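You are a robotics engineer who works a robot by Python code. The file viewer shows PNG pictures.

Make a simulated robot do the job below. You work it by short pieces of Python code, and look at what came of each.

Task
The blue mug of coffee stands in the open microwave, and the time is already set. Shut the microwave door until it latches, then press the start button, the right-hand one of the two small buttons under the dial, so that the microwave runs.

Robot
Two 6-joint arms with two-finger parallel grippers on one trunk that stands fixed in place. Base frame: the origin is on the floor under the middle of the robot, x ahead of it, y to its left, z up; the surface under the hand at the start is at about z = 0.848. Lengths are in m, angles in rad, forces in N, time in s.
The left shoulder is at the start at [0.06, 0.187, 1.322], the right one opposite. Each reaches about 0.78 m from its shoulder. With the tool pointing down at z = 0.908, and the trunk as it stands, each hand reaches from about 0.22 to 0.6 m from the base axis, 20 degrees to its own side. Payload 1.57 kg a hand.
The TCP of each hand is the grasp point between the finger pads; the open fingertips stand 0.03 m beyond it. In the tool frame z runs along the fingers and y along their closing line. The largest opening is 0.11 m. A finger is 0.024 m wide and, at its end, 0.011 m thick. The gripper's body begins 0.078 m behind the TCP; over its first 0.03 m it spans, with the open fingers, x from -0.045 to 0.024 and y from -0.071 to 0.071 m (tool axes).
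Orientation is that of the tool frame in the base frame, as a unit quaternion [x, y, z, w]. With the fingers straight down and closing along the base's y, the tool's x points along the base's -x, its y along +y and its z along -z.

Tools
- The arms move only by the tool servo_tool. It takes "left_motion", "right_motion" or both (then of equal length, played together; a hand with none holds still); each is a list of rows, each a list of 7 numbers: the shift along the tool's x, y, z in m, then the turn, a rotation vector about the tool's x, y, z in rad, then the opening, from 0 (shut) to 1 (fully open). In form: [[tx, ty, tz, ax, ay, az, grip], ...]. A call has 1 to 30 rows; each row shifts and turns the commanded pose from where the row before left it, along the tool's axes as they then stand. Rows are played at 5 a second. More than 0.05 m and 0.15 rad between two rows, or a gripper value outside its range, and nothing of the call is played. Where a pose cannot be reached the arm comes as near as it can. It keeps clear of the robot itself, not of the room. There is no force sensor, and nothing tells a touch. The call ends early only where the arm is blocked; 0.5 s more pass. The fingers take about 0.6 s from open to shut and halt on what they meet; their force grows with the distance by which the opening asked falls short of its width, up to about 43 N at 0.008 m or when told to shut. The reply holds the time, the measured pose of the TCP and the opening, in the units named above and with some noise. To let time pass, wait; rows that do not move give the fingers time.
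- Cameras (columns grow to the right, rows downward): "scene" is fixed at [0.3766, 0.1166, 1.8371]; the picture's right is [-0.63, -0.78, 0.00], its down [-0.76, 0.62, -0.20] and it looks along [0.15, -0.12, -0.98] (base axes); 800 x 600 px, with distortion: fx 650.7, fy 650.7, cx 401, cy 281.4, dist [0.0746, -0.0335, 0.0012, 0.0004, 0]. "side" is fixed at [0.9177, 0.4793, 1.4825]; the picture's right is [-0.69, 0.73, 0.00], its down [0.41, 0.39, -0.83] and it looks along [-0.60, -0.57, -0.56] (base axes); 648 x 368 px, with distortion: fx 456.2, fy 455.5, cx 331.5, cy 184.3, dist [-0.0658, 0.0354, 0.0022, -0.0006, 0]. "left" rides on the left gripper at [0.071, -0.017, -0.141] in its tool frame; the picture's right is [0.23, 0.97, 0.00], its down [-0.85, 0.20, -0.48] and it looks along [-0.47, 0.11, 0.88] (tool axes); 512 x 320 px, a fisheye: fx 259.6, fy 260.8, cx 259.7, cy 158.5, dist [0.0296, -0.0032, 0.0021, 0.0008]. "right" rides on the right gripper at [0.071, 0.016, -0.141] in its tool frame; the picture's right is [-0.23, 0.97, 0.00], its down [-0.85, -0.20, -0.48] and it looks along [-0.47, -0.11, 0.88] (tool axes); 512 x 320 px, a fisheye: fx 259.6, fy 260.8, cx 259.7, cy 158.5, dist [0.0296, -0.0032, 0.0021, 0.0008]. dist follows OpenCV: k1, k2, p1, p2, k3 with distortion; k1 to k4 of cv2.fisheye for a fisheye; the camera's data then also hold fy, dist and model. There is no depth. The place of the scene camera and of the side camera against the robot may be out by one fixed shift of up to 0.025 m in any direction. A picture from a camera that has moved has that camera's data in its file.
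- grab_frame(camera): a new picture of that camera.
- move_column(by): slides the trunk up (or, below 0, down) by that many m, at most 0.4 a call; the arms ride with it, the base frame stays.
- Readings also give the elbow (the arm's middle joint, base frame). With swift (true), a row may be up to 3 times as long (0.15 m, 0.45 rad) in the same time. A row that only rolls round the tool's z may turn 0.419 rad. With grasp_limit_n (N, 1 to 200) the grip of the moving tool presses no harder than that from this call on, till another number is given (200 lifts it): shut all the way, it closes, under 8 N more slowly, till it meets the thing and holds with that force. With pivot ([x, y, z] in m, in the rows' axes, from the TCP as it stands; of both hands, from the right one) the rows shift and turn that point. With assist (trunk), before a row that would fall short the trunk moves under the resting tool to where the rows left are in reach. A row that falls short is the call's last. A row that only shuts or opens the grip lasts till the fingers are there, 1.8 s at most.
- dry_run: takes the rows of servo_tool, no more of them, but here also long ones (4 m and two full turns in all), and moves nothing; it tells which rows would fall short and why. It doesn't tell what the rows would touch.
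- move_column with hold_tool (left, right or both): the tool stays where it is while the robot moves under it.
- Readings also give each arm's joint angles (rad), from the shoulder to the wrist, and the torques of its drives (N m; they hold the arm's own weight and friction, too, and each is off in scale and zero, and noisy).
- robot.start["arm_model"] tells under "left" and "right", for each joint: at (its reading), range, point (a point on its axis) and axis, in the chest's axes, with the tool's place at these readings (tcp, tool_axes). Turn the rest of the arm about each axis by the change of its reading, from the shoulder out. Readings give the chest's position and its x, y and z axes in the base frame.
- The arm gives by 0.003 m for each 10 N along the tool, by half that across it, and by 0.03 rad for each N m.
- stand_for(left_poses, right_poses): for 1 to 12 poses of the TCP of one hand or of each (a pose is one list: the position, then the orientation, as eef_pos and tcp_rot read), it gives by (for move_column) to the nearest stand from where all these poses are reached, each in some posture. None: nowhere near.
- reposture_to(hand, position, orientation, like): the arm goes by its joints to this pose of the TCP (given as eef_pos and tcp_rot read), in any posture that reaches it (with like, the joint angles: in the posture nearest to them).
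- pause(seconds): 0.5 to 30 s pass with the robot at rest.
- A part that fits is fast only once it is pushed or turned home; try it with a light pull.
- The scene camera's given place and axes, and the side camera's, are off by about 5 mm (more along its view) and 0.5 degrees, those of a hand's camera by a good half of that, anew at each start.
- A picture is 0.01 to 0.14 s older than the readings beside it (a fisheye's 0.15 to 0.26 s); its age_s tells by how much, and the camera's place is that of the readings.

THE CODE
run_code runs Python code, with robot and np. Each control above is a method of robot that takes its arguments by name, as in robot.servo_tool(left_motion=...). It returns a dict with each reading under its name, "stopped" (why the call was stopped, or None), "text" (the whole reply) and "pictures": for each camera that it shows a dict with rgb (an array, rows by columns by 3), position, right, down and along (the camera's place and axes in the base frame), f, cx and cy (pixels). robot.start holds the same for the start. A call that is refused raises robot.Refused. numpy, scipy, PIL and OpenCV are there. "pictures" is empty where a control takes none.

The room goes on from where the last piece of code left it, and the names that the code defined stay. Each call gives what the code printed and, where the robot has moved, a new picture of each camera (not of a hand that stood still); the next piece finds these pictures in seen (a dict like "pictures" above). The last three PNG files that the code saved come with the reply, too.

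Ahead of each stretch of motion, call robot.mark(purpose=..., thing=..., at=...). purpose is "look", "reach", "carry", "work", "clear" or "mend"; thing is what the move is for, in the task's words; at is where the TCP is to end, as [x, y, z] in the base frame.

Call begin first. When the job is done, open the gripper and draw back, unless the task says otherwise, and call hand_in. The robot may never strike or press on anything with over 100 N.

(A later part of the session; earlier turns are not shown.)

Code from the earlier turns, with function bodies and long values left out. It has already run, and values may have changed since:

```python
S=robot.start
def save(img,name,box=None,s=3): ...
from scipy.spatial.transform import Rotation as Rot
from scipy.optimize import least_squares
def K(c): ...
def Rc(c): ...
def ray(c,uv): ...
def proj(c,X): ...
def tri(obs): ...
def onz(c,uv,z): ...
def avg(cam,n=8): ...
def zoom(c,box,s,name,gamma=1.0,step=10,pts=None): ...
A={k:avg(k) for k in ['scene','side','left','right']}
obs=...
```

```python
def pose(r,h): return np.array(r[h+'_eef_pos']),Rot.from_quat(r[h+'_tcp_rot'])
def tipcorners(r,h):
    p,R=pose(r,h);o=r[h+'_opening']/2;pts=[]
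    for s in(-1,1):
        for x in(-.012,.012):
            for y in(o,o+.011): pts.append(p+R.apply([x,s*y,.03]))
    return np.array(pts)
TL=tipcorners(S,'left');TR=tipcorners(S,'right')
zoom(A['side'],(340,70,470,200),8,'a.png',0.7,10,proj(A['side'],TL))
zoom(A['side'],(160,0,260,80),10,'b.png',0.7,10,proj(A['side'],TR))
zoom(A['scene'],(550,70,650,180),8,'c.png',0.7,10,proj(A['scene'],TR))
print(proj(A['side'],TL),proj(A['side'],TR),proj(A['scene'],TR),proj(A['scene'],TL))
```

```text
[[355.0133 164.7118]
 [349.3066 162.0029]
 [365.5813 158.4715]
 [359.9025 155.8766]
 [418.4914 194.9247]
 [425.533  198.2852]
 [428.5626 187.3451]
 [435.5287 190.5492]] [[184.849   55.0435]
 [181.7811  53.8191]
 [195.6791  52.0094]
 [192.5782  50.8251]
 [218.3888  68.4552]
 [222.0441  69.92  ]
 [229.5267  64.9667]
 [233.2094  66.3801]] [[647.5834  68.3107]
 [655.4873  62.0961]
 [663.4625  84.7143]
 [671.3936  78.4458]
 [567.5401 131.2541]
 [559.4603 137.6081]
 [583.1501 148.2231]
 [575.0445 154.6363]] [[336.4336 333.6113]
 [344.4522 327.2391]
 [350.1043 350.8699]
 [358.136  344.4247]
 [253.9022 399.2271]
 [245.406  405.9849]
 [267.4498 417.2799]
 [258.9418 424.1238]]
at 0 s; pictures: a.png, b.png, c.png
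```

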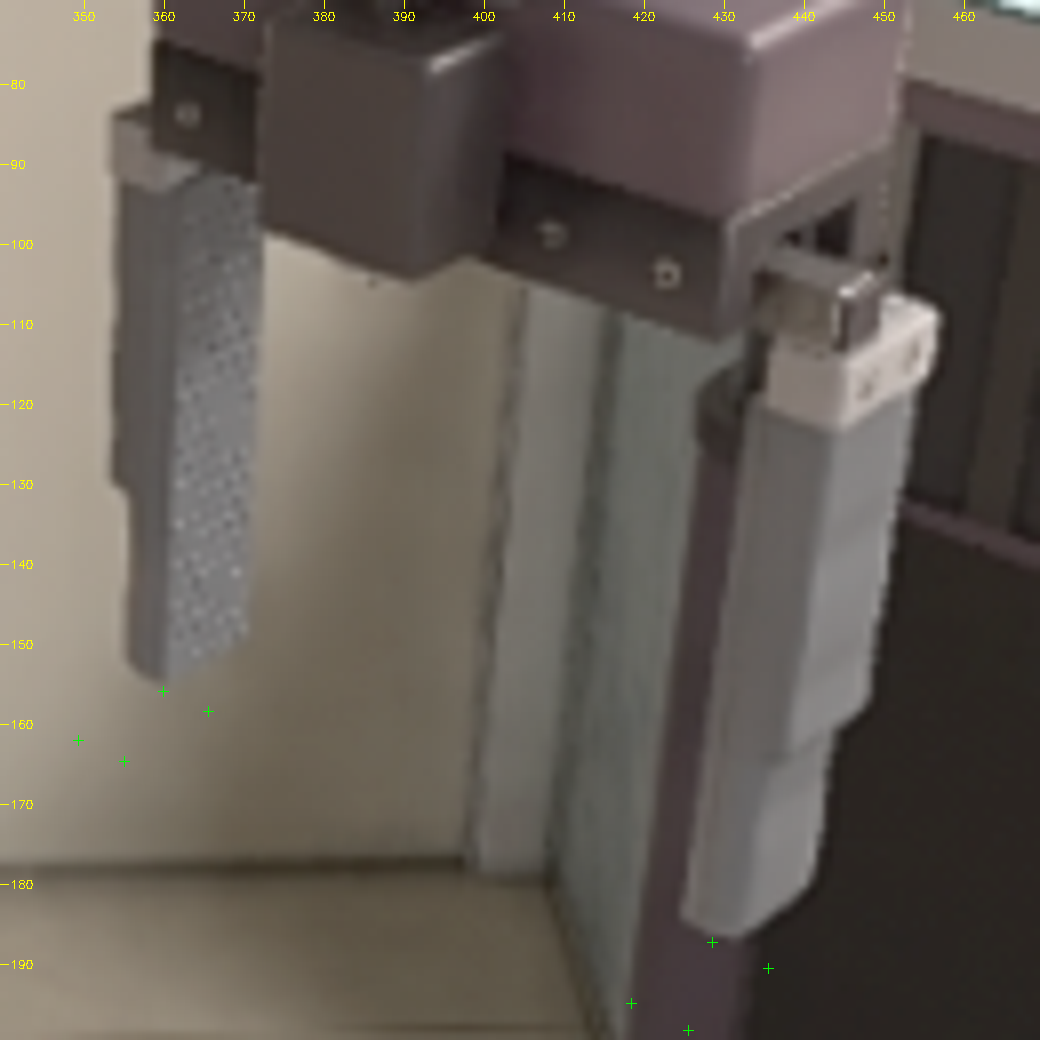

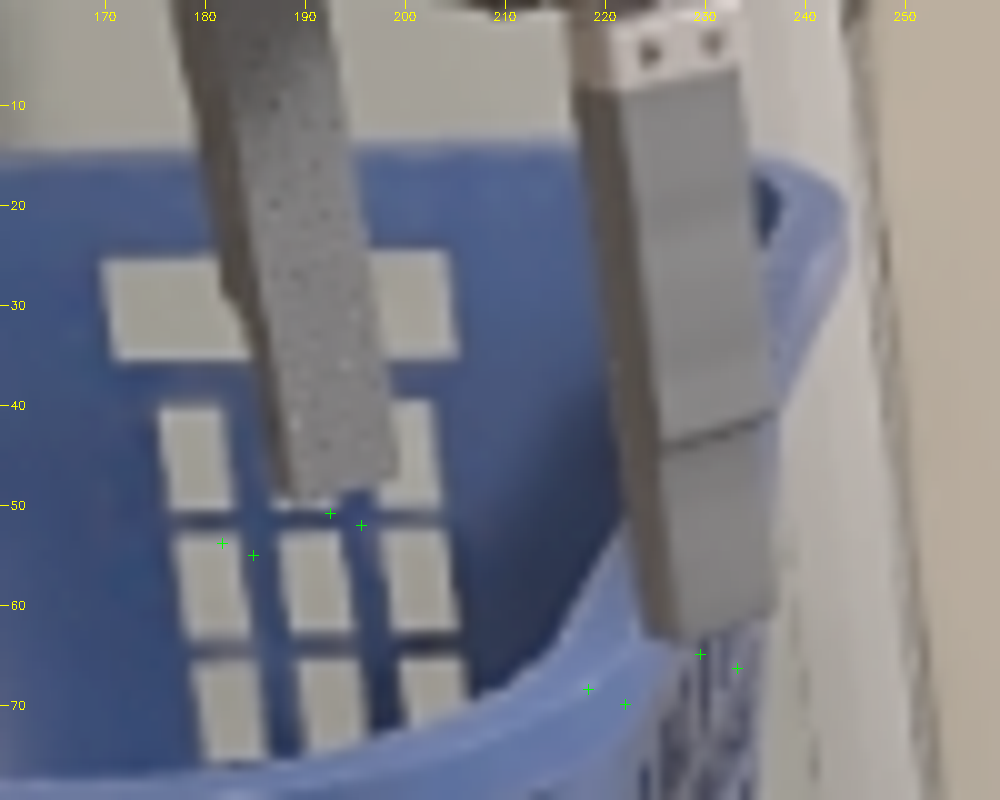

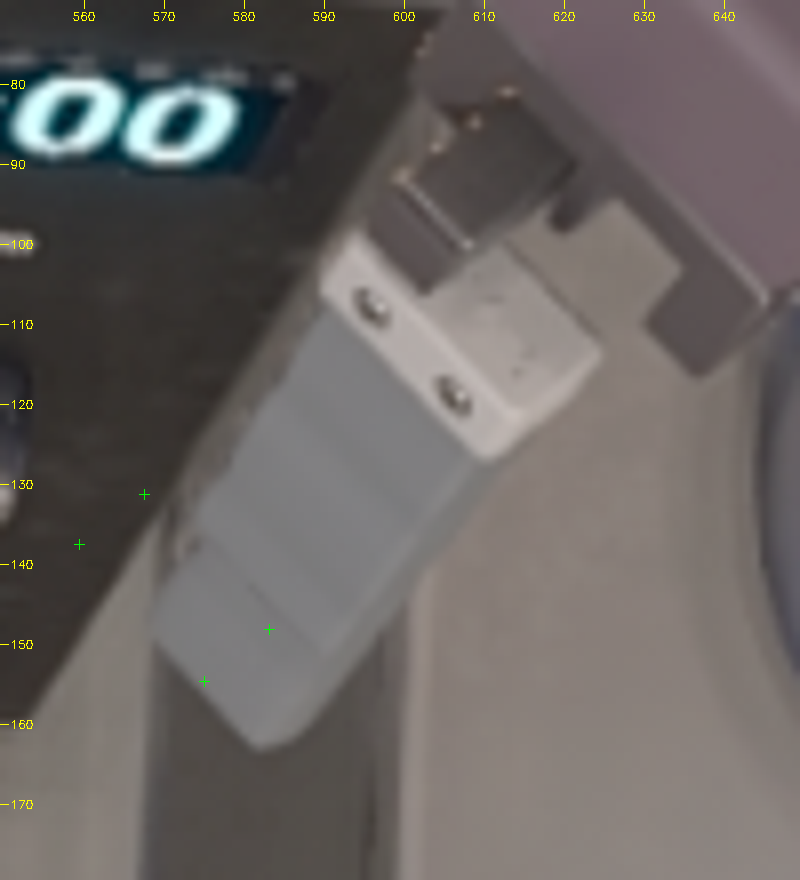

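```python
known=[('side',TL[0],(360.2,154.8)),('side',TL[1],(355.3,152.3)),('side',TL[2],(370.5,149.5)),('side',TL[4],(424.7,184.3)),('side',TL[5],(432,187)),('side',TL[7],(441.3,179.7)),
('side',TR[0],(189.3,49.8)),('side',TR[2],(199.3,47.5)),('side',TR[4],(223.8,62.8)),('side',TR[5],(227.5,64)),('side',TR[7],(237,61)),
('scene',TR[5],(568,149.3)),('scene',TR[7],(581.7,163.8))]
cams=['scene','side','left','right']
def corr(c,dp,dr):
    d=dict(c);R=Rot.from_rotvec(dr);d['position']=np.array(c['position'])+dp
    for k in['right','down','along']: d[k]=R.apply(c[k])
    return d
names=list(obs)
def unpack(x):
    t=x[:3];C={}
    for i,k in enumerate(cams):
        C[k]=corr(A[k],x[3+6*i:6+6*i]+(t if i<2 else 0),x[6+6*i:9+6*i])
    return C,dict(zip(names,x[27:].reshape(-1,3)))
def res(x):
    C,X=unpack(x);r=[x[:3]/.015]
    for i in range(4):
        r.append(x[3+6*i:6+6*i]/(.004 if i<2 else .002)); r.append(x[6+6*i:9+6*i]/(.006 if i<2 else .0035))
    for n in names:
        for c,uv in obs[n].items(): r.append((proj(C[c],X[n])[0]-uv)/.7)
    for c,P,uv in known: r.append((proj(C[c],P)[0]-uv)/1.5)
    r.append([(X['counterFR'][2]-.848)/.003,(X['panelBR'][2]-X['panelBL'][2])/.001,(X['panelTLf'][2]-X['doorHingeTopOut'][2])/.002,(X['panelTRf'][2]-X['panelTLf'][2])/.002])
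    r.append((X['panelBL'][:2]-X['panelTLf'][:2])/.002);r.append((X['panelBR'][:2]-X['panelTRf'][:2])/.002)
    return np.concatenate(r)
x0=np.concatenate([np.zeros(27)]+[tri([(A[c],uv) for c,uv in obs[n].items()])[0] for n in names])
sol=least_squares(res,x0);C,X=unpack(sol.x)
print(sol.cost,sol.x[:3],sol.x[3:27].reshape(4,6))
for n in names: print(n,X[n],[np.round(proj(C[c],X[n])[0]-uv,1) for c,uv in obs[n].items()])
zt=X['doorHingeTopOut'][2]
for n,uv in dict(freeOut=(388.7,218),freeIn=(382,204.3)).items(): print(n,onz(C['side'],uv,zt))
for uv in [(192,30),(195.5,270),(197,335),(216,30),(222.5,270)]: print(uv,onz(C['scene'],uv,zt))
print('body top edge',[onz(C['scene'],uv,zt) for uv in [(195,4),(214,6),(509,37),(609,45)]])
print('counter edge',[onz(C['scene'],uv,.848) for uv in [(268,218),(563,246),(565,210)]])
```

```text
18.752754233942962 [ 0.0158  0.0011 -0.006 ] [[-0.001  -0.0001  0.0007 -0.0068  0.0017 -0.0033]
 [ 0.0021  0.0002 -0.0011 -0.0032 -0.0022 -0.0061]
 [ 0.0004 -0.     -0.0009  0.0008  0.0013  0.0013]
 [ 0.0015  0.004   0.0003  0.0046 -0.0024  0.0026]]
startlabel [ 0.5618 -0.293   0.9244] [array([ 0.1, -0.2]), array([ 0.2, -0.2]), array([0. , 0.1]), array([ 0.3, -0. ])]
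stoplabel [ 0.5931 -0.2618  0.9239] [array([ 0.1, -0.3]), array([ 0.3, -0.1]), array([0.4, 0.1])]
startbtn [ 0.5593 -0.2899  0.9043] [array([-0.1, -0.1]), array([-0. , -0.1])]
stopbtn [ 0.5897 -0.2581  0.9053] [array([0.1, 0. ]), array([0. , 0.1])]
timelabel [ 0.5776 -0.2782  1.0601] [array([-0.2, -0.2]), array([ 0.2, -0. ]), array([-0.1, -0.1])]
colon [ 0.5823 -0.2707  1.101 ] [array([ 0.5, -0.5]), array([0.9, 0.7]), array([0.3, 0.3])]
panelBR [ 0.5409 -0.3172  0.8688] [array([-0.1, -0.2]), array([-0.,  0.]), array([-0.1, -0.2])]
panelBL [ 0.6171 -0.241   0.8688] [array([ 0.5, -0.3]), array([0.6, 0.2]), array([ 0.5, -0.4])]
panelTLf [ 0.6165 -0.2406  1.1386] [array([0.1, 0.6]), array([-1. , -0.2])]
panelTLb [ 0.6366 -0.2581  1.1405] [array([0. , 0.5]), array([-0.7, -0.3])]
panelTRf [ 0.5411 -0.3175  1.1389] [array([-0., -0.]), array([-0.2, -0.1]), array([ 0.1, -0.2])]
doorHingeTopOut [0.8833 0.0258 1.1379] [array([-0.1, -0.1]), array([ 0. , -0.1])]
doorHingeTopIn [0.868  0.0028 1.1367] [array([-0., -0.]), array([0., 0.])]
handleTop [0.6207 0.2571 1.0913] [array([-0. ,  0.2]), array([-0.2, -0. ])]
doorFreeBotIn [0.5632 0.2201 0.8664] [array([-0. ,  0.1]), array([-0. , -0.1])]
counterFR [ 0.4273 -0.2446  0.8447] [array([-0.2,  0.6]), array([-1. ,  0.4])]
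freeOut [0.5793 0.2403 1.1379]
freeIn [0.5631 0.2178 1.1379]
(192, 30) [0.8816 0.0262 1.1379]
(195.5, 270) [0.6479 0.1904 1.1379]
(197, 335) [0.5893 0.2301 1.1379]
(216, 30) [0.8647 0.0046 1.1379]
(222.5, 270) [0.6298 0.1679 1.1379]
body top edge [array([0.9062, 0.004 , 1.1379]), array([ 0.8906, -0.0118,  1.1379]), array([ 0.6447, -0.2557,  1.1379]), array([ 0.5636, -0.3382,  1.1379])]
counter edge [array([0.7525, 0.0849, 0.848 ]), array([ 0.4278, -0.2443,  0.848 ]), array([ 0.4694, -0.2856,  0.848 ])]
at 0 s; pictures: none, as the robot has not moved
```

```python
from scipy.spatial.transform import Slerp
from scipy.interpolate import CubicSpline, PchipInterpolator
AM=S['arm_model']; CH=np.array(S['chest position']); CA=np.array(S['chest axes']).T
def fk(h,q):
    m=AM[h];R=Rot.identity();t=np.zeros(3);pts=[]
    for i in range(7):
        p=np.array(m['point'][i]);a=np.array(m['axis'][i]);pts.append(R.apply(p)+t)
        if np.linalg.norm(a)<.5: continue
        Ri=Rot.from_rotvec(a/np.linalg.norm(a)*(q[i]-m['at'][i]))
        t=t+R.apply(p-Ri.apply(p));R=R*Ri
    return CH+CA@(R.apply(m['tcp'])+t),Rot.from_matrix(CA)*R*Rot.from_matrix(np.array(m['tool_axes']).T),[CH+CA@p for p in pts]
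def ik(h,p,R,q0):
    idx=[0,1,3,4,5,6];rg=np.array(AM[h]['range'])[idx]
    def f(x):
        q=np.zeros(7);q[idx]=x;pp,RR,_=fk(h,q);return np.r_[pp-p,0.2*(RR*R.inv()).as_rotvec()]
    s=least_squares(f,np.clip(np.array(q0)[idx],rg[:,0]+1e-4,rg[:,1]-1e-4),bounds=(rg[:,0],rg[:,1]));q=np.zeros(7);q[idx]=s.x;return q,np.linalg.norm(s.fun)
def ori(head,tilt):  # heading, tilt from straight down (deg)
    return Rot.from_euler('z',head,degrees=True)*Rot.from_euler('y',180-tilt,degrees=True)
U=np.array([-1,-1,0])/2**.5; N=np.array([1,-1,0])/2**.5; Z=np.array([0,0,1.])
H=np.array([0.8833,0.0258,0])
TIP=np.array([[x,y,.03] for x in(-.011,.011) for y in(-.011,.011)])
def door(th):
    t=np.radians(th);return np.array([np.cos(t),np.sin(t),0]),np.array([np.sin(t),-np.cos(t),0])
def doorpose(th,R,r=.315,z=1.113,gap=0):
    d,m=door(th);c=R.apply([0,0,.03]);sup=min((R.apply(TIP)-c)@m)
    return H+r*d+z*Z+m*(gap-sup)-c
for prof in [((-35,25),(-38,52)),((-30,30),(-40,55)),((-45,30),(-45,50))]:
    q=np.array(S['left_joint angles']);print(prof)
    for s in np.linspace(0,1,6):
        th=144.8+80.2*s;R=ori(*(np.array(prof[0])*(1-s)+np.array(prof[1])*s));p=doorpose(th,R)
        q,e=ik('left',p,R,q);print(round(th),p,q.round(2),round(e,4),np.linalg.norm(fk('left',q)[2][5]-fk('left',q)[2][1]).round(3))
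B=X['startbtn']
for hd,tl in [(-45,45),(-45,55),(-35,50),(-30,45)]:
    q=np.array(S['right_joint angles']);p0,R0=pose(S,'right');R=ori(hd,tl);p=B-R.apply([-.011,0,.03]);pp=p-R.apply([0,0,.09]);print(hd,tl)
    sl=Slerp([0,1],Rot.concatenate([R0,R]))
    for s in np.linspace(0,1,7)[1:]:
        q,e=ik('right',p0*(1-s)+pp*s,sl(s),q);print('  ',q.round(2),round(e,4))
    q,e=ik('right',p,R,q);print('  *',q.round(2),round(e,4))
```

```text
((-35, 25), (-38, 52))
145 [0.6219 0.2237 1.1402] [ 0.2   0.96  0.    1.13  0.45  0.79 -1.08] 0.0 0.489
161 [0.5777 0.1505 1.1389] [ 0.08  0.76  0.    1.61  0.79  0.48 -1.37] 0.0 0.421
177 [0.5554 0.0674 1.1373] [-0.09  0.7   0.    1.82  1.36  0.31 -1.8 ] 0.0 0.383
193 [ 0.5574 -0.0197  1.1356] [-0.29  0.75  0.    1.8   1.97  0.25 -2.25] 0.0 0.387
209 [ 0.5849 -0.1036  1.1336] [-0.44  0.89  0.    1.57  2.26  0.2  -2.41] 0.0 0.428
225 [ 0.6362 -0.1767  1.1315] [-0.52  1.14  0.    1.09  1.55  0.11 -1.64] 0.0 0.494
((-30, 30), (-40, 55))
145 [0.6197 0.2245 1.139 ] [ 0.21  0.9   0.    1.31  0.62  0.62 -1.19] 0.0 0.467
161 [0.5753 0.1503 1.1376] [ 0.09  0.74  0.    1.73  1.15  0.39 -1.68] 0.0 0.4
177 [0.5535 0.0675 1.136 ] [-0.09  0.69  0.    1.91  1.85  0.33 -2.26] 0.0 0.366
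193 [ 0.5562 -0.0194  1.1342] [-0.29  0.75  0.    1.87  2.34  0.34 -2.61] 0.0 0.374
209 [ 0.5843 -0.1031  1.1323] [-0.43  0.9   0.    1.62  2.51  0.3  -2.68] 0.0 0.419
225 [ 0.6366 -0.176   1.1302] [-0.51  1.15  0.    1.14  2.11  0.18 -2.23] 0.0 0.489
((-45, 30), (-45, 50))
145 [0.6225 0.2282 1.139 ] [ 0.26  1.01  0.    1.09  0.61  0.86 -1.4 ] 0.0 0.495
161 [0.5784 0.1542 1.1379] [ 0.15  0.8   0.    1.57  0.93  0.6  -1.67] 0.0 0.428
177 [0.5565 0.07   1.1366] [-0.03  0.74  0.    1.78  1.33  0.45 -1.95] 0.0 0.392
193 [ 0.5592 -0.018   1.1353] [-0.23  0.78  0.    1.75  1.68  0.36 -2.12] 0.0 0.396
209 [ 0.5874 -0.1024  1.1338] [-0.39  0.92  0.    1.51  1.72  0.28 -2.01] 0.0 0.438
225 [ 0.6393 -0.1757  1.1323] [-0.48  1.18  0.    0.98  1.06  0.27 -1.25] 0.0 0.506
-45 45
   [ 0.11  0.53  0.    1.67 -0.06  0.82  0.05] 0.0
   [ 0.06  0.55  0.    1.86 -0.24  0.5   0.39] 0.0
   [-0.    0.63  0.    2.   -0.9   0.28  1.22] 0.0
   [-0.08  0.77  0.    2.06 -1.84  0.36  2.37] 0.0
   [-0.17  0.96  0.    2.03 -2.07  0.57  2.85] 0.0
   [-0.27  1.17  0.    1.88 -1.98  0.74  3.  ] 0.0049
  * [-0.11  1.42  0.    1.56 -2.1   0.69  2.95] 0.0
-45 55
   [ 0.11  0.51  0.    1.72 -0.08  0.76  0.07] 0.0
   [ 0.04  0.53  0.    1.95 -0.39  0.4   0.55] 0.0
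   [-0.05  0.64  0.    2.09 -1.57  0.28  1.93] 0.0
   [-0.15  0.84  0.    2.13 -2.14  0.54  2.76] 0.0
   [-0.27  1.07  0.    2.03 -2.11  0.78  3.  ] 0.0045
   [-0.39  1.33  0.    1.76 -1.85  0.93  3.  ] 0.0175
  * [-0.18  1.54  0.    1.49 -2.08  0.9   3.  ] 0.004
-35 50
   [ 0.13  0.51  0.    1.71 -0.05  0.78  0.  ] 0.0
   [ 0.09  0.52  0.    1.94 -0.23  0.41  0.3 ] 0.0
   [ 0.03  0.61  0.    2.1  -1.44  0.18  1.66] 0.0
   [-0.04  0.77  0.    2.19 -2.4   0.44  2.81] 0.0
   [-0.14  0.98  0.    2.14 -2.37  0.7   3.  ] 0.0097
   [-0.26  1.21  0.    1.94 -2.14  0.84  3.  ] 0.0284
  * [-0.09  1.45  0.    1.62 -2.33  0.81  3.  ] 0.013
-30 45
   [ 0.14  0.52  0.    1.69 -0.03  0.81 -0.03] 0.0
   [ 0.11  0.53  0.    1.9  -0.14  0.46  0.17] 0.0
   [ 0.07  0.6   0.    2.06 -0.87  0.16  1.02] 0.0
   [ 0.03  0.74  0.    2.16 -2.45  0.32  2.74] 0.0
   [-0.05  0.92  0.    2.16 -2.54  0.6   3.  ] 0.006
   [-0.15  1.12  0.    2.03 -2.34  0.75  3.  ] 0.0252
  * [-0.02  1.39  0.    1.68 -2.49  0.71  3.  ] 0.012
at 0 s; pictures: none, as the robot has not moved
```

```python
def rows_from(p0,R0,poses,grips):
    out=[];p,R=p0,R0
    for (pn,Rn),g in zip(poses,grips):
        out.append([*map(float,R.inv().apply(pn-p)),*map(float,(R.inv()*Rn).as_rotvec()),float(g)]);p,R=pn,Rn
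    a=np.array(out);print('rows',len(a),'max step',np.linalg.norm(a[:,:3],axis=1).max().round(4),np.linalg.norm(a[:,3:6],axis=1).max().round(3))
    return out
def ease(s): return s*s*(3-2*s)
def doorori(th):
    s=np.clip((th-144.8)/80.2,0,1);return ori(-42-6*s,26+24*s**2)
p0,R0=pose(S,'left');R1=doorori(144.8)
pe=doorpose(144.8,R1,gap=.016);ce=pe+R1.apply([0,0,.03]);c0=p0+R0.apply([0,0,.03])
sp=CubicSpline([0,.38,.72,1],[c0,[.535,.232,1.166],[.602,.262,1.156],ce])
sl=Slerp([0,1],Rot.concatenate([R0,R1]));n=11
ss=[0.5*ease(k/n)+0.5*k/n for k in range(1,n+1)]
reach=[(sp(s)-sl(s).apply([0,0,.03]),sl(s)) for s in ss]
gr=[max(0,1-(k+1)/4) for k in range(n)]
d,m=door(144.8);q=np.array(S['left_joint angles'])
for (p,R),g in zip(reach,gr):
    T=p+R.apply(TIP);q,e=ik('left',p,R,q)
    print(p,'r',((T-H)@d).min().round(3),'out',((T-H)@m).min().round(3),'zmin',T[:,2].min().round(3),q.round(2),round(e,4))
rowsA=rows_from(p0,R0,reach,gr)
arc=[(doorpose(th,doorori(th)),doorori(th)) for th in np.linspace(144.8,225.5,14)]
for p,R in arc:
    q,e=ik('left',p,R,q);print(p,q.round(2),round(e,4))
print(robot.dry_run(left_motion=rows_from(p0,R0,reach+arc,gr+[0]*14))['text'])
```

```text
[0.4791 0.1818 1.1713] r 0.404 out -0.121 zmin 1.141 [-0.01  0.62  0.    1.59  0.01  0.91 -0.04] 0.0
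[0.4891 0.1937 1.1798] r 0.402 out -0.105 zmin 1.149 [ 0.03  0.61  0.    1.57  0.03  0.91 -0.14] 0.0
[0.5034 0.2092 1.1878] r 0.398 out -0.083 zmin 1.157 [ 0.08  0.62  0.    1.52  0.07  0.92 -0.28] 0.0
[0.5216 0.2268 1.1939] r 0.393 out -0.058 zmin 1.162 [ 0.13  0.65  0.    1.44  0.11  0.93 -0.43] 0.0
[0.5424 0.244  1.1966] r 0.385 out -0.031 zmin 1.165 [ 0.18  0.7   0.    1.35  0.16  0.95 -0.59] 0.0
[0.5642 0.258  1.1951] r 0.374 out -0.007 zmin 1.163 [ 0.23  0.77  0.    1.23  0.22  0.97 -0.74] 0.0
[0.585  0.2663 1.1889] r 0.362 out 0.012 zmin 1.157 [ 0.25  0.85  0.    1.12  0.28  0.99 -0.87] 0.0
[0.6029 0.2673 1.1787] r 0.347 out 0.024 zmin 1.146 [ 0.27  0.92  0.    1.02  0.33  1.   -0.98] 0.0
[0.6169 0.2614 1.1657] r 0.332 out 0.027 zmin 1.134 [ 0.27  0.99  0.    0.96  0.38  0.99 -1.08] 0.0
[0.6265 0.2508 1.1519] r 0.316 out 0.023 zmin 1.12 [ 0.26  1.04  0.    0.93  0.43  0.97 -1.16] 0.0
[0.6323 0.2391 1.14  ] r 0.304 out 0.016 zmin 1.108 [ 0.24  1.07  0.    0.93  0.47  0.94 -1.22] 0.0
rows 11 max step 0.0272 0.097
[0.6231 0.2261 1.14  ] [ 0.22  1.01  0.    1.05  0.49  0.87 -1.23] 0.0
[0.6043 0.1988 1.1399] [ 0.18  0.91  0.    1.25  0.53  0.76 -1.27] 0.0
[0.5884 0.1696 1.1398] [ 0.12  0.84  0.    1.4   0.58  0.67 -1.29] 0.0
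[0.5755 0.1388 1.1397] [ 0.06  0.79  0.    1.51  0.64  0.6  -1.31] 0.0
[0.5658 0.1066 1.1394] [-0.    0.76  0.    1.59  0.7   0.53 -1.33] 0.0
[0.5596 0.0735 1.1391] [-0.07  0.75  0.    1.64  0.77  0.47 -1.35] 0.0
[0.557  0.0399 1.1387] [-0.14  0.75  0.    1.65  0.85  0.42 -1.37] 0.0
[0.558  0.006  1.1381] [-0.21  0.76  0.    1.64  0.93  0.38 -1.39] 0.0
[ 0.5629 -0.0276  1.1375] [-0.28  0.79  0.    1.6   1.    0.35 -1.41] 0.0
[ 0.5715 -0.0606  1.1368] [-0.33  0.84  0.    1.54  1.06  0.32 -1.43] 0.0
[ 0.5839 -0.0925  1.1359] [-0.38  0.9   0.    1.44  1.11  0.31 -1.44] 0.0
[ 0.6    -0.1229  1.1348] [-0.41  0.98  0.    1.31  1.14  0.31 -1.42] 0.0
[ 0.6196 -0.1513  1.1336] [-0.44  1.08  0.    1.14  1.12  0.31 -1.37] 0.0
[ 0.6416 -0.1764  1.1323] [-0.46  1.21  0.    0.91  1.02  0.34 -1.25] 0.0
rows 25 max step 0.0345 0.097
every row is in reach
at 0 s; pictures: scene, side
```

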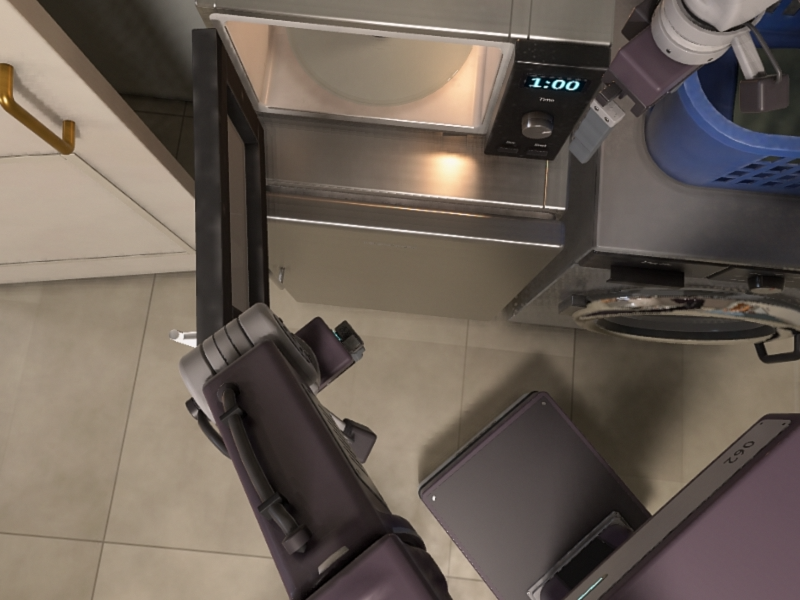

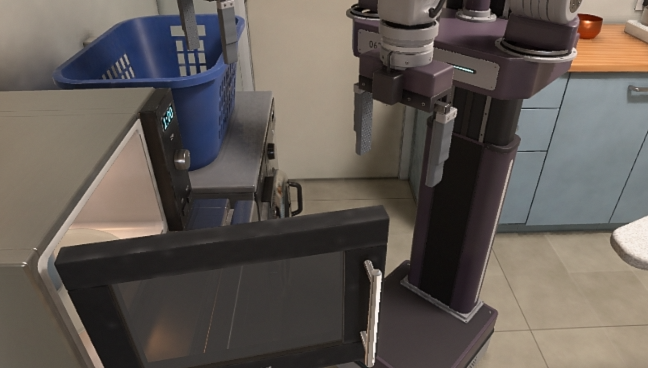

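```python
robot.mark(purpose="reach",thing="microwave door",at=[float(v) for v in reach[-1][0]])
r1=robot.servo_tool(left_motion=rowsA);print(r1['text']);print(reach[-1][0],reach[-1][1].as_quat())
def fix(c,k):
    i=cams.index(k);return corr(c,sol.x[3+6*i:6+6*i]+sol.x[:3],sol.x[6+6*i:9+6*i])
c=fix(avg('side',4),'side');p,R=pose(r1,'left')
zoom(c,(240,140,420,300),6,'a.png',0.6,10,proj(c,p+R.apply(TIP)))
```

```text
time_s: 3.5
left_eef_pos: [0.6311, 0.2387, 1.1425]
left_tcp_rot: [0.35, 0.91, -0.081, 0.209]
left_opening: 0.0001
left_joint angles: [0.244, 1.035, 0.0, 0.974, 0.471, 0.923, -1.227]
left_joint torques: [0.22, -15.95, 0.0, -6.11, 0.32, -0.03, -0.2]
left_elbow: [0.3174, 0.2503, 1.4399]
right_eef_pos: [0.4785, -0.2515, 1.2333]
right_tcp_rot: [0.0, 1.0, 0.0, -0.001]
right_opening: 0.1102
right_joint angles: [0.154, 0.546, 0.0, 1.443, 0.0, 1.152, -0.154]
right_joint torques: [-0.21, -11.71, 0.31, -3.82, 0.15, -0.04, -0.04]
right_elbow: [0.2334, -0.2128, 1.5506]
left joints allow a turn about the tool's z of: [1.745, -4.189]
trunk travel left (down, up): [-0.85, 0.14]
chest position: [0.0018, 0.0, 1.322]
chest axes: [[1.0, 0.0, -0.002], [0.0, 1.0, -0.0001], [0.002, 0.0001, 1.0]]
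[0.6323 0.2391 1.14  ] [ 0.3492  0.9097 -0.0806  0.21  ]
at 3 s; pictures: scene, left, side, a.png
```

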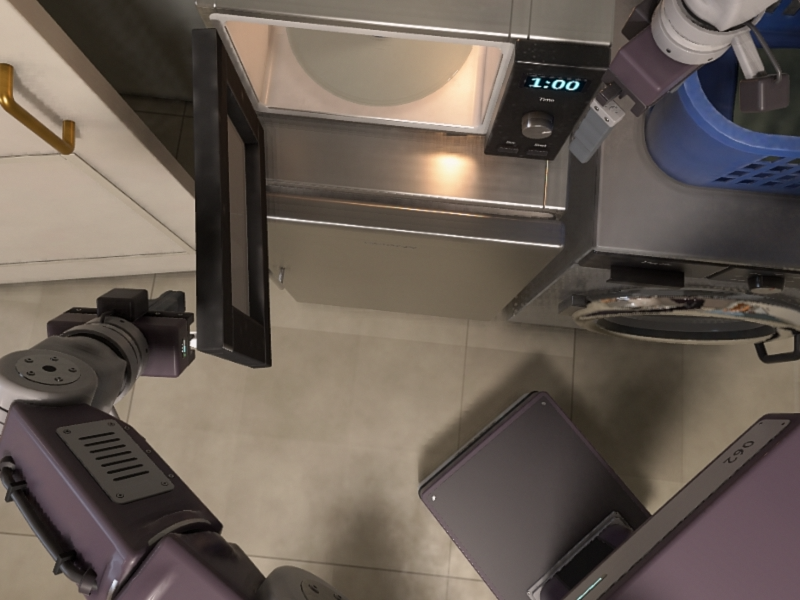

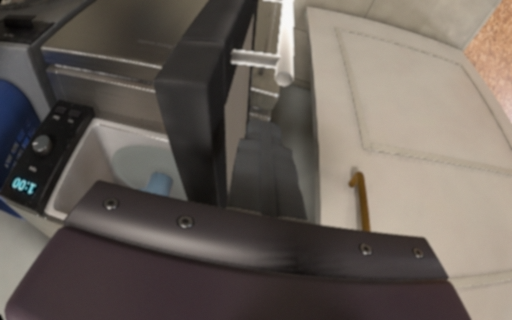

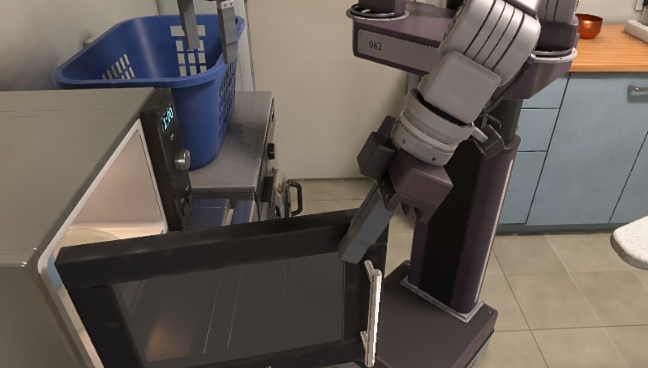

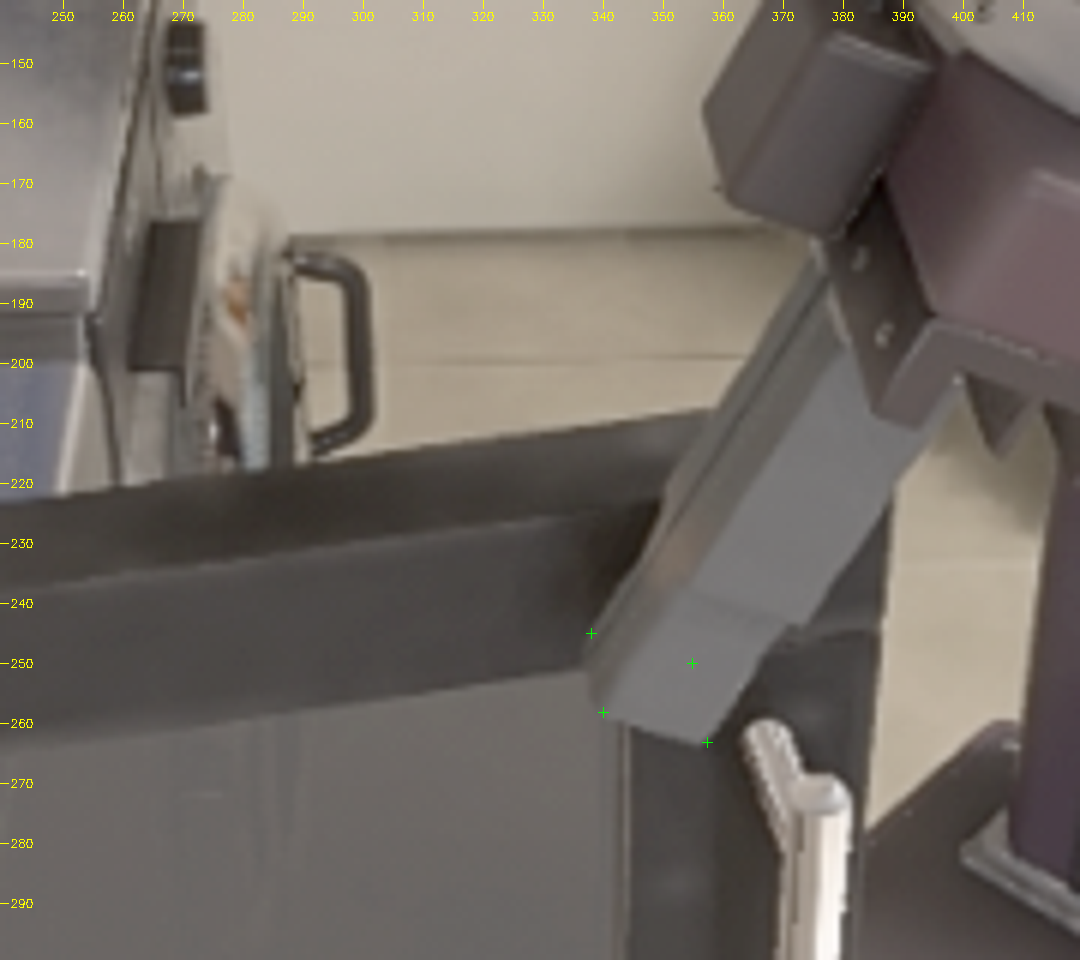

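```python
p1,Rm=pose(r1,'left')
steps=np.array([.3,.45,.6,.8,1,1,1,1,1,1,1,1,1,1,1,1,.9,.75,.6,.45,.32,.22,.14]);f=np.cumsum(steps)/steps.sum()
th0=144.8-np.degrees(.015/.315);ths=th0+(225.7-th0)*f
push=[(doorpose(t,doorori(t)),doorori(t)) for t in ths]
rowsB=rows_from(p1,Rm,push,[0]*len(push))
print(ths.round(1))
robot.mark(purpose="work",thing="microwave door",at=[float(v) for v in push[-1][0]])
r2=robot.servo_tool(left_motion=rowsB);print(r2['text']);print(push[-1][0],push[-1][1].as_quat())
p,R=pose(r2,'left');print('tip n',((p+R.apply(TIP))@N))
c=fix(avg('side',4),'side');zoom(c,(20,60,260,300),4,'a.png',0.6,20,proj(c,p+R.apply(TIP)))
c=fix(avg('scene',4),'scene');zoom(c,(420,10,630,180),5,'b.png',0.6,10,proj(c,p+R.apply(TIP)))
```

```text
rows 23 max step 0.0264 0.039
[143.5 145.6 148.5 152.3 157.1 161.9 166.6 171.4 176.2 181.  185.7 190.5
 195.3 200.  204.8 209.6 213.9 217.4 220.3 222.5 224.  225.  225.7]
time_s: 8.5
left_eef_pos: [0.6382, -0.1732, 1.1319]
left_tcp_rot: [0.37, 0.829, -0.17, 0.383]
left_opening: 0.0001
left_joint angles: [-0.459, 1.185, 0.0, 0.963, 1.065, 0.33, -1.295]
left_joint torques: [-0.84, -20.87, 0.12, -10.08, 1.14, -1.36, -0.24]
left_elbow: [0.309, 0.067, 1.3993]
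right_eef_pos: [0.4759, -0.2511, 1.2344]
right_tcp_rot: [0.0, 1.0, 0.0, -0.001]
right_opening: 0.1102
right_joint angles: [0.152, 0.553, 0.0, 1.433, 0.0, 1.157, -0.152]
right_joint torques: [-0.72, -11.12, 0.36, -4.17, 0.18, 0.07, -0.02]
right_elbow: [0.2356, -0.2124, 1.5458]
left joints allow a turn about the tool's z of: [1.745, -4.189]
trunk travel left (down, up): [-0.85, 0.14]
chest position: [-0.0, 0.001, 1.321]
chest axes: [[1.0, 0.0003, 0.0], [-0.0003, 1.0, -0.0006], [0.0, 0.0006, 1.0]]
[ 0.6424 -0.1771  1.1323] [ 0.3686  0.828  -0.1719  0.3861]
tip n [0.6031 0.6043 0.5888 0.59  ]
at 9 s; pictures: scene, left, side, a.png, b.png
```

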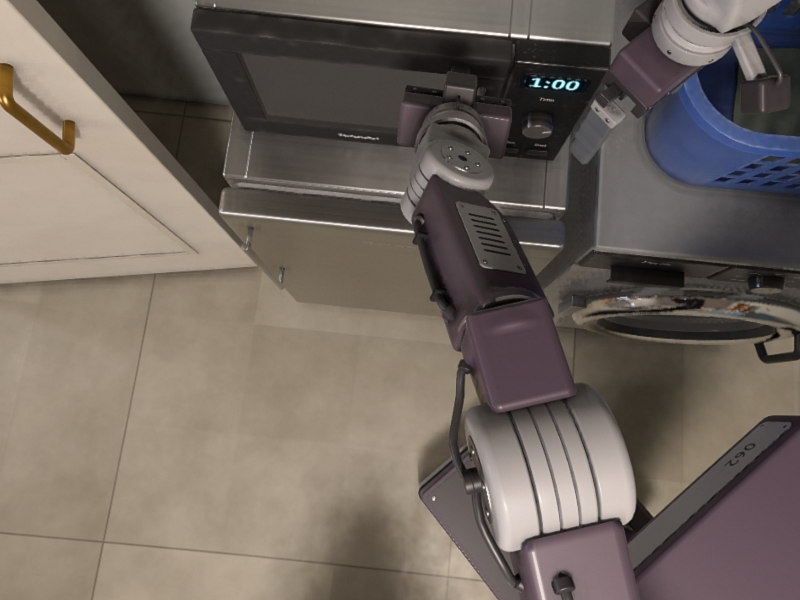

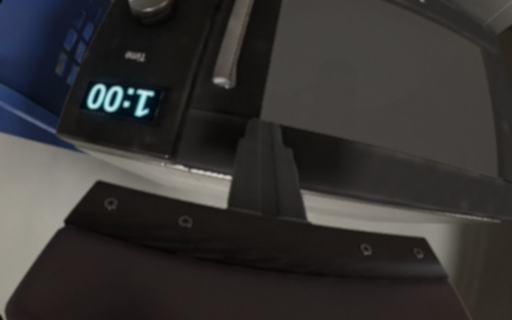

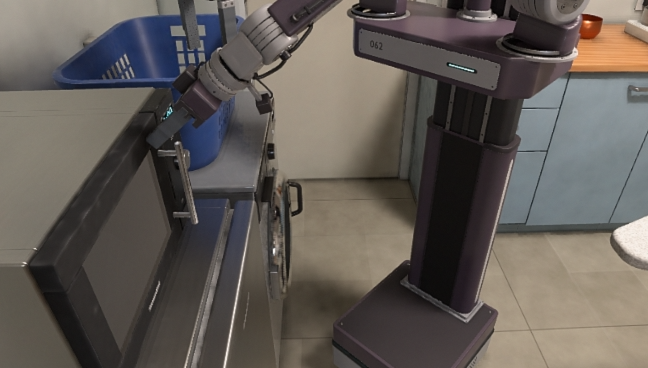

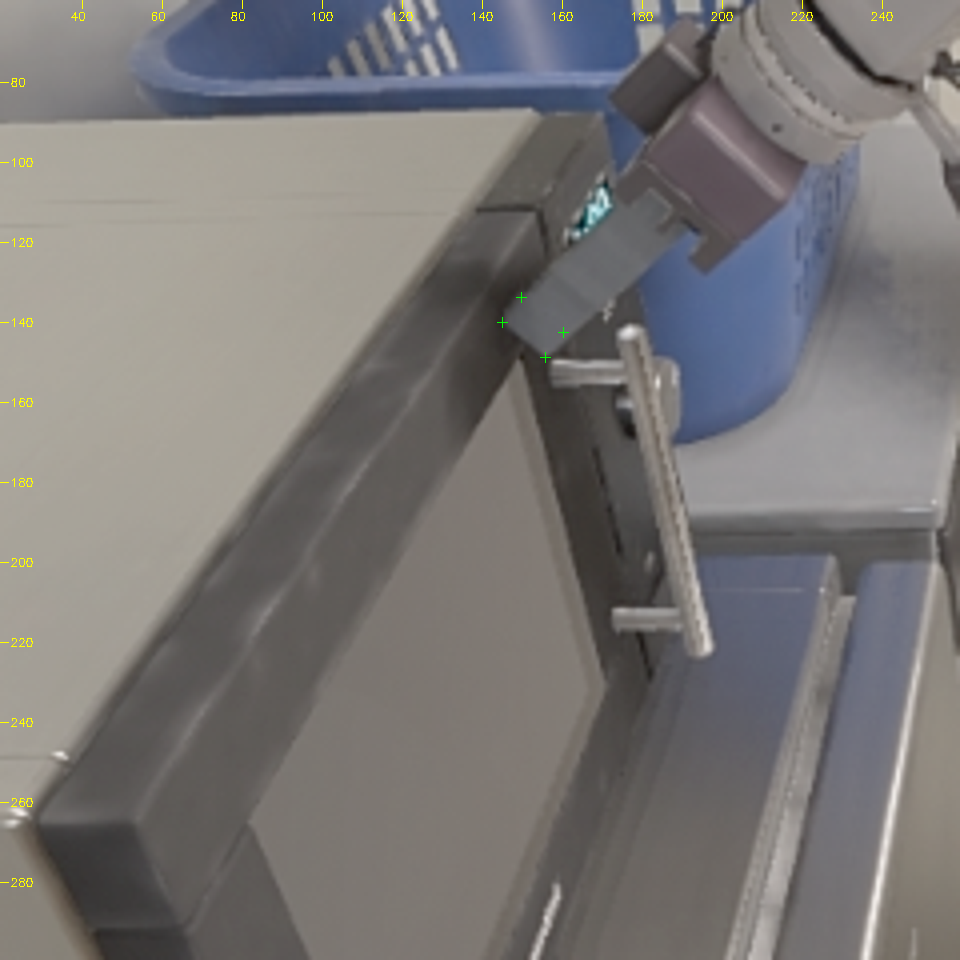

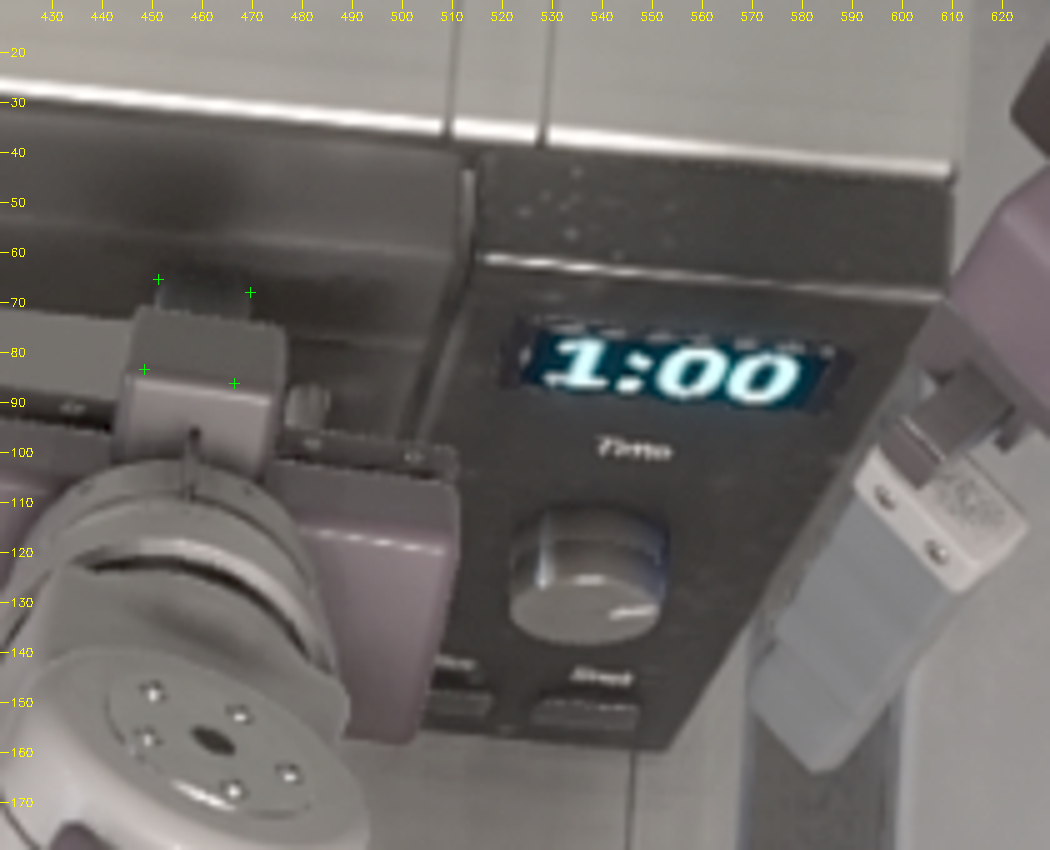

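```python
p0r,R0r=pose(r2,'right');q0=np.array(r2['right_joint angles'])
Rb=ori(-42,52);pb=B-Rb.apply([-.011,0,.03]);ppre=pb-Rb.apply([0,0,.075])
qpre,e=ik('right',ppre,Rb,[-.25,1.2,0,1.9,1.1,-.75,-.15]);qb,e2=ik('right',pb,Rb,qpre);print(ppre,qpre,e,qb,e2)
BODY=np.array([[x,y,z] for x in(-.045,.024) for y in(-.071,.071) for z in(-.078,-.13)]+[[-.065,0,-.09],[.095,.016,-.125]])
def fing(g): return np.array([[x,s*(g*.055+.011),.03] for x in(-.012,.012) for s in(-1,1)])
n=16;dp=p0r-fk('right',q0)[0]
def rpath(delay):
    out=[];qs=[]
    for k in range(1,n+1):
        s=.6*ease(k/n)+.4*k/n;q=q0+(qpre-q0)*s
        if delay:
            w=np.clip((s-.55)/.45,0,1);w=ease(w)
            yaw=(q0[6]+q0[4])*(1-s)+(qpre[6]+qpre[4])*s
            q[4]=qpre[4]*w;q[6]=yaw-q[4]
        p,R,_=fk('right',q);out.append((p+dp*(1-s),R));qs.append(q)
    return out,qs
grR=[max(0,1-(k+1)/6) for k in range(n)]
for delay in(0,1):
    path,qs=rpath(delay)
    for (p,R),q,g in zip(path,qs,grR):
        F=p+R.apply(fing(g));Bd=p+R.apply(BODY)
        print(p,'fing n',(F@N).max().round(3),'u',(F@U).min().round(3),(F@U).max().round(3),'z',F[:,2].min().round(3),'body n',(Bd@N).max().round(3),'zmin',Bd[:,2].min().round(3),q.round(2))
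    rr=rows_from(p0r,R0r,path,grR)
    dr=robot.dry_run(right_motion=rr);print(dr['text'],dr.keys())
```

```text
[ 0.4928 -0.23    0.9603] [-0.2855  1.3138  0.      1.8854  0.9819 -0.9387  0.0608] 1.6768628292685306e-08 [-0.1363  1.4903  0.      1.5808  0.9142 -0.8633 -0.0708] 1.3333899417432883e-08
[ 0.4869 -0.2399  1.2209] fing n 0.563 u -0.225 -0.127 z 1.189 body n 0.595 zmin 1.296 [ 0.14  0.58  0.    1.45  0.03  1.09 -0.15]
[ 0.5011 -0.2248  1.2027] fing n 0.555 u -0.241 -0.156 z 1.169 body n 0.594 zmin 1.275 [ 0.12  0.61  0.    1.47  0.07  1.   -0.14]
[ 0.517  -0.2068  1.181 ] fing n 0.547 u -0.26 -0.188 z 1.146 body n 0.591 zmin 1.249 [ 0.09  0.65  0.    1.49  0.13  0.88 -0.12]
[ 0.5329 -0.1878  1.1568] fing n 0.539 u -0.28 -0.221 z 1.122 body n 0.586 zmin 1.219 [ 0.07  0.7   0.    1.52  0.19  0.75 -0.11]
[ 0.5477 -0.1697  1.131 ] fing n 0.531 u -0.298 -0.253 z 1.096 body n 0.58 zmin 1.188 [ 0.04  0.75  0.    1.55  0.26  0.6  -0.1 ]
[ 0.5598 -0.1547  1.1042] fing n 0.525 u -0.311 -0.281 z 1.07 body n 0.573 zmin 1.157 [ 0.    0.81  0.    1.59  0.33  0.44 -0.08]
[ 0.5684 -0.1446  1.0771] fing n 0.525 u -0.324 -0.296 z 1.043 body n 0.564 zmin 1.125 [-0.03  0.87  0.    1.62  0.41  0.28 -0.06]
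[ 0.5724 -0.1405  1.0505] fing n 0.527 u -0.33 -0.303 z 1.017 body n 0.555 zmin 1.095 [-0.07  0.93  0.    1.66  0.49  0.11 -0.05]
[ 0.5714 -0.1428  1.0254] fing n 0.529 u -0.327 -0.301 z 0.992 body n 0.545 zmin 1.068 [-0.1   0.99  0.    1.7   0.57 -0.06 -0.03]
[ 0.5655 -0.1509  1.0033] fing n 0.533 u -0.315 -0.291 z 0.97 body n 0.534 zmin 1.044 [-0.14  1.06  0.    1.73  0.65 -0.23 -0.01]
[ 0.5554 -0.1635  0.9851] fing n 0.536 u -0.297 -0.274 z 0.952 body n 0.524 zmin 1.024 [-0.17  1.11  0.    1.77  0.72 -0.39  0.  ]
[ 0.5424 -0.1787  0.9719] fing n 0.539 u -0.275 -0.252 z 0.94 body n 0.514 zmin 1.009 [-0.2   1.17  0.    1.8   0.79 -0.53  0.02]
[ 0.528  -0.1945  0.9638] fing n 0.541 u -0.252 -0.229 z 0.932 body n 0.504 zmin 0.995 [-0.23  1.21  0.    1.83  0.85 -0.67  0.03]
[ 0.514  -0.2092  0.96  ] fing n 0.542 u -0.23 -0.208 z 0.93 body n 0.494 zmin 0.98 [-0.25  1.26  0.    1.85  0.91 -0.78  0.04]
[ 0.5019 -0.2213  0.9593] fing n 0.543 u -0.212 -0.189 z 0.93 body n 0.487 zmin 0.969 [-0.27  1.29  0.    1.87  0.95 -0.87  0.05]
[ 0.4928 -0.23    0.9603] fing n 0.543 u -0.198 -0.176 z 0.932 body n 0.481 zmin 0.962 [-0.29  1.31  0.    1.89  0.98 -0.94  0.06]
rows 16 max step 0.0348 0.11
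every row is in reach dict_keys(['stopped', 'text', 'every row is in reach', 'pictures'])
[ 0.4859 -0.2466  1.2208] fing n 0.567 u -0.219 -0.12 z 1.19 body n 0.598 zmin 1.298 [ 0.14  0.58  0.    1.45  0.    1.09 -0.11]
[ 0.499  -0.2398  1.2022] fing n 0.565 u -0.228 -0.141 z 1.171 body n 0.599 zmin 1.278 [ 0.12  0.61  0.    1.47  0.    1.   -0.06]
[ 0.5139 -0.2306  1.1797] fing n 0.563 u -0.24 -0.165 z 1.149 body n 0.599 zmin 1.254 [0.09 0.65 0.   1.49 0.   0.88 0.  ]
[ 0.529  -0.2189  1.1544] fing n 0.56 u -0.253 -0.192 z 1.122 body n 0.597 zmin 1.226 [0.07 0.7  0.   1.52 0.   0.75 0.08]
[ 0.5433 -0.2049  1.1276] fing n 0.555 u -0.267 -0.221 z 1.095 body n 0.592 zmin 1.195 [0.04 0.75 0.   1.55 0.   0.6  0.16]
[ 0.5555 -0.189   1.1003] fing n 0.548 u -0.281 -0.25 z 1.067 body n 0.584 zmin 1.163 [0.   0.81 0.   1.59 0.   0.44 0.25]
[ 0.5648 -0.1715  1.0738] fing n 0.543 u -0.3 -0.271 z 1.04 body n 0.573 zmin 1.13 [-0.03  0.87  0.    1.62  0.    0.28  0.35]
[ 0.5706 -0.1531  1.0489] fing n 0.535 u -0.319 -0.291 z 1.015 body n 0.559 zmin 1.097 [-0.07  0.93  0.    1.66  0.    0.11  0.45]
[ 0.5727 -0.1349  1.0265] fing n 0.524 u -0.334 -0.308 z 0.993 body n 0.542 zmin 1.067 [-0.1   0.99  0.    1.7   0.01 -0.06  0.53]
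[ 0.5719 -0.1249  1.0069] fing n 0.518 u -0.34 -0.317 z 0.973 body n 0.528 zmin 1.04 [-0.14  1.06  0.    1.73  0.15 -0.23  0.49]
[ 0.5668 -0.1333  0.9895] fing n 0.522 u -0.33 -0.307 z 0.956 body n 0.519 zmin 1.019 [-0.17  1.11  0.    1.77  0.36 -0.39  0.36]
[ 0.5537 -0.1571  0.9747] fing n 0.531 u -0.301 -0.279 z 0.942 body n 0.512 zmin 1.004 [-0.2   1.17  0.    1.8   0.59 -0.53  0.22]
[ 0.534  -0.1856  0.9646] fing n 0.539 u -0.264 -0.241 z 0.933 body n 0.504 zmin 0.996 [-0.23  1.21  0.    1.83  0.78 -0.67  0.1 ]
[ 0.514  -0.2092  0.96  ] fing n 0.542 u -0.23 -0.208 z 0.93 body n 0.494 zmin 0.98 [-0.25  1.26  0.    1.85  0.91 -0.78  0.04]
[ 0.4999 -0.2238  0.9594] fing n 0.543 u -0.208 -0.186 z 0.931 body n 0.487 zmin 0.969 [-0.27  1.29  0.    1.87  0.97 -0.87  0.04]
[ 0.4928 -0.23    0.9603] fing n 0.543 u -0.198 -0.176 z 0.932 body n 0.481 zmin 0.962 [-0.29  1.31  0.    1.89  0.98 -0.94  0.06]
rows 16 max step 0.0361 0.147
every row is in reach dict_keys(['stopped', 'text', 'every row is in reach', 'pictures'])
at 9 s; pictures: scene, side
```

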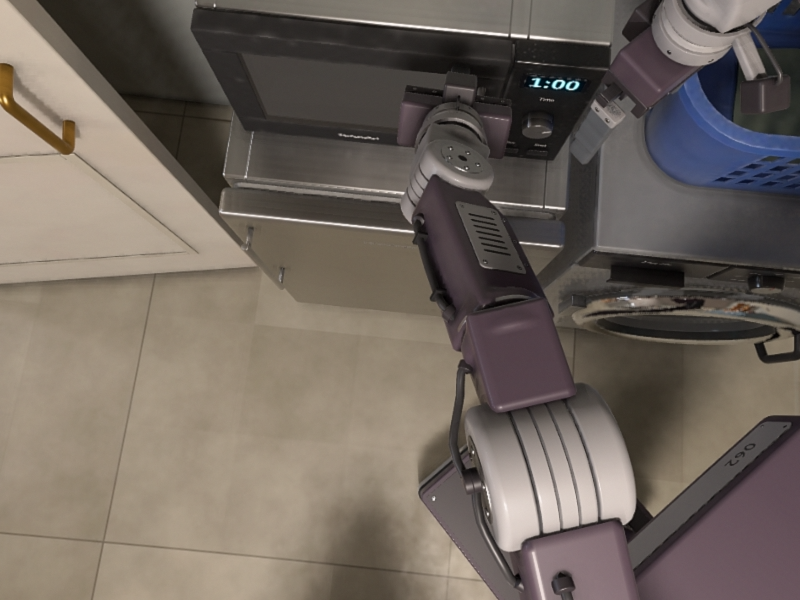

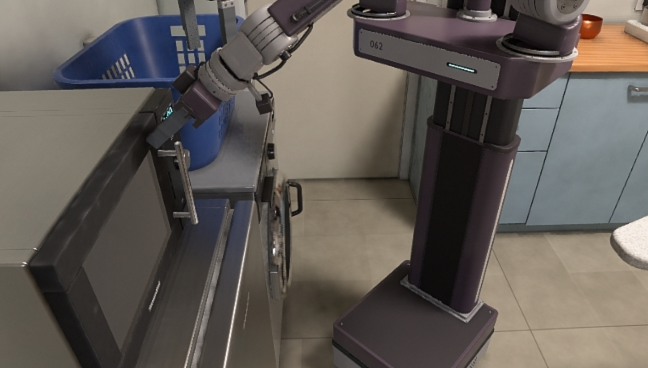

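```python
pL,RL=push[-1];pend=np.array([.50,.10,1.19]);Rend=ori(-35,36)
sp=CubicSpline([0,.3,1],[pL,pL-N*.075-U*.02+Z*.028,pend]);sl=Slerp([0,1],Rot.concatenate([RL,Rend]));n=11
ss=[.7*ease(k/n)+.3*k/n for k in range(1,n+1)]
back=[(sp(s),sl(s)) for s in ss];gb=[float(np.clip((k-2)/5,0,1)) for k in range(n)]
q=np.array(r2['left_joint angles'])
for p,R in back:
    q,e=ik('left',p,R,q);print(p,q.round(2),round(e,4))
rowsC=rows_from(pL,RL,back,gb);dr=robot.dry_run(left_motion=rowsC);print(dr['text'])
if 'every row is in reach' in dr['text']:
    robot.mark(purpose="clear",thing="microwave door",at=[float(v) for v in pend])
    r3=robot.servo_tool(left_motion=rowsC);print(r3['text'])
    c=fix(avg('side',4),'side');zoom(c,(20,60,260,300),4,'a.png',0.6,20)
    c=fix(avg('scene',4),'scene');zoom(c,(420,10,630,180),5,'b.png',0.6,10,proj(c,B))
```

```text
[ 0.6369 -0.1682  1.1369] [-0.45  1.16  0.    0.99  1.07  0.33 -1.29] 0.0
[ 0.6278 -0.1529  1.1442] [-0.44  1.08  0.    1.12  1.15  0.31 -1.38] 0.0
[ 0.6155 -0.1316  1.1528] [-0.42  0.99  0.    1.27  1.23  0.29 -1.47] 0.0
[ 0.6008 -0.1051  1.1618] [-0.39  0.89  0.    1.42  1.3   0.28 -1.56] 0.0
[ 0.5844 -0.0743  1.1701] [-0.35  0.79  0.    1.57  1.36  0.28 -1.63] 0.0
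[ 0.5669 -0.0403  1.1772] [-0.3   0.7   0.    1.7   1.39  0.28 -1.69] 0.0
[ 0.5494 -0.0051  1.1826] [-0.24  0.61  0.    1.82  1.4   0.29 -1.73] 0.0
[0.5329 0.0293 1.1863] [-0.18  0.54  0.    1.92  1.39  0.3  -1.76] 0.0
[0.5183 0.0602 1.1885] [-0.11  0.48  0.    2.    1.36  0.32 -1.78] 0.0
[0.507  0.0848 1.1896] [-0.05  0.45  0.    2.05  1.33  0.34 -1.79] 0.0
[0.5  0.1  1.19] [-0.02  0.42  0.    2.08  1.31  0.35 -1.79] 0.0
rows 11 max step 0.0397 0.041
every row is in reach
time_s: 11.2
left_eef_pos: [0.4992, 0.1006, 1.1889]
left_tcp_rot: [0.286, 0.906, -0.095, 0.296]
left_opening: 0.1097
left_joint angles: [-0.01, 0.41, 0.0, 2.103, 1.34, 0.354, -1.831]
left_joint torques: [-0.55, -10.72, 0.02, -5.13, 0.22, 0.26, -0.22]
left_elbow: [0.2055, 0.1864, 1.5718]
right_eef_pos: [0.4768, -0.2511, 1.2315]
right_tcp_rot: [0.0, 1.0, 0.0, -0.001]
right_opening: 0.1102
right_joint angles: [0.152, 0.548, 0.0, 1.442, 0.0, 1.152, -0.152]
right_joint torques: [-0.36, -11.62, 0.29, -3.79, 0.1, -0.04, -0.04]
right_elbow: [0.2345, -0.2116, 1.5479]
left joints allow a turn about the tool's z of: [1.222, -4.887]
trunk travel left (down, up): [-0.85, 0.14]
chest position: [0.0018, 0.0004, 1.3212]
chest axes: [[1.0, 0.0, -0.0014], [0.0, 1.0, 0.0001], [0.0014, -0.0001, 1.0]]
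at 11 s; pictures: scene, left, side, a.png, b.png
```

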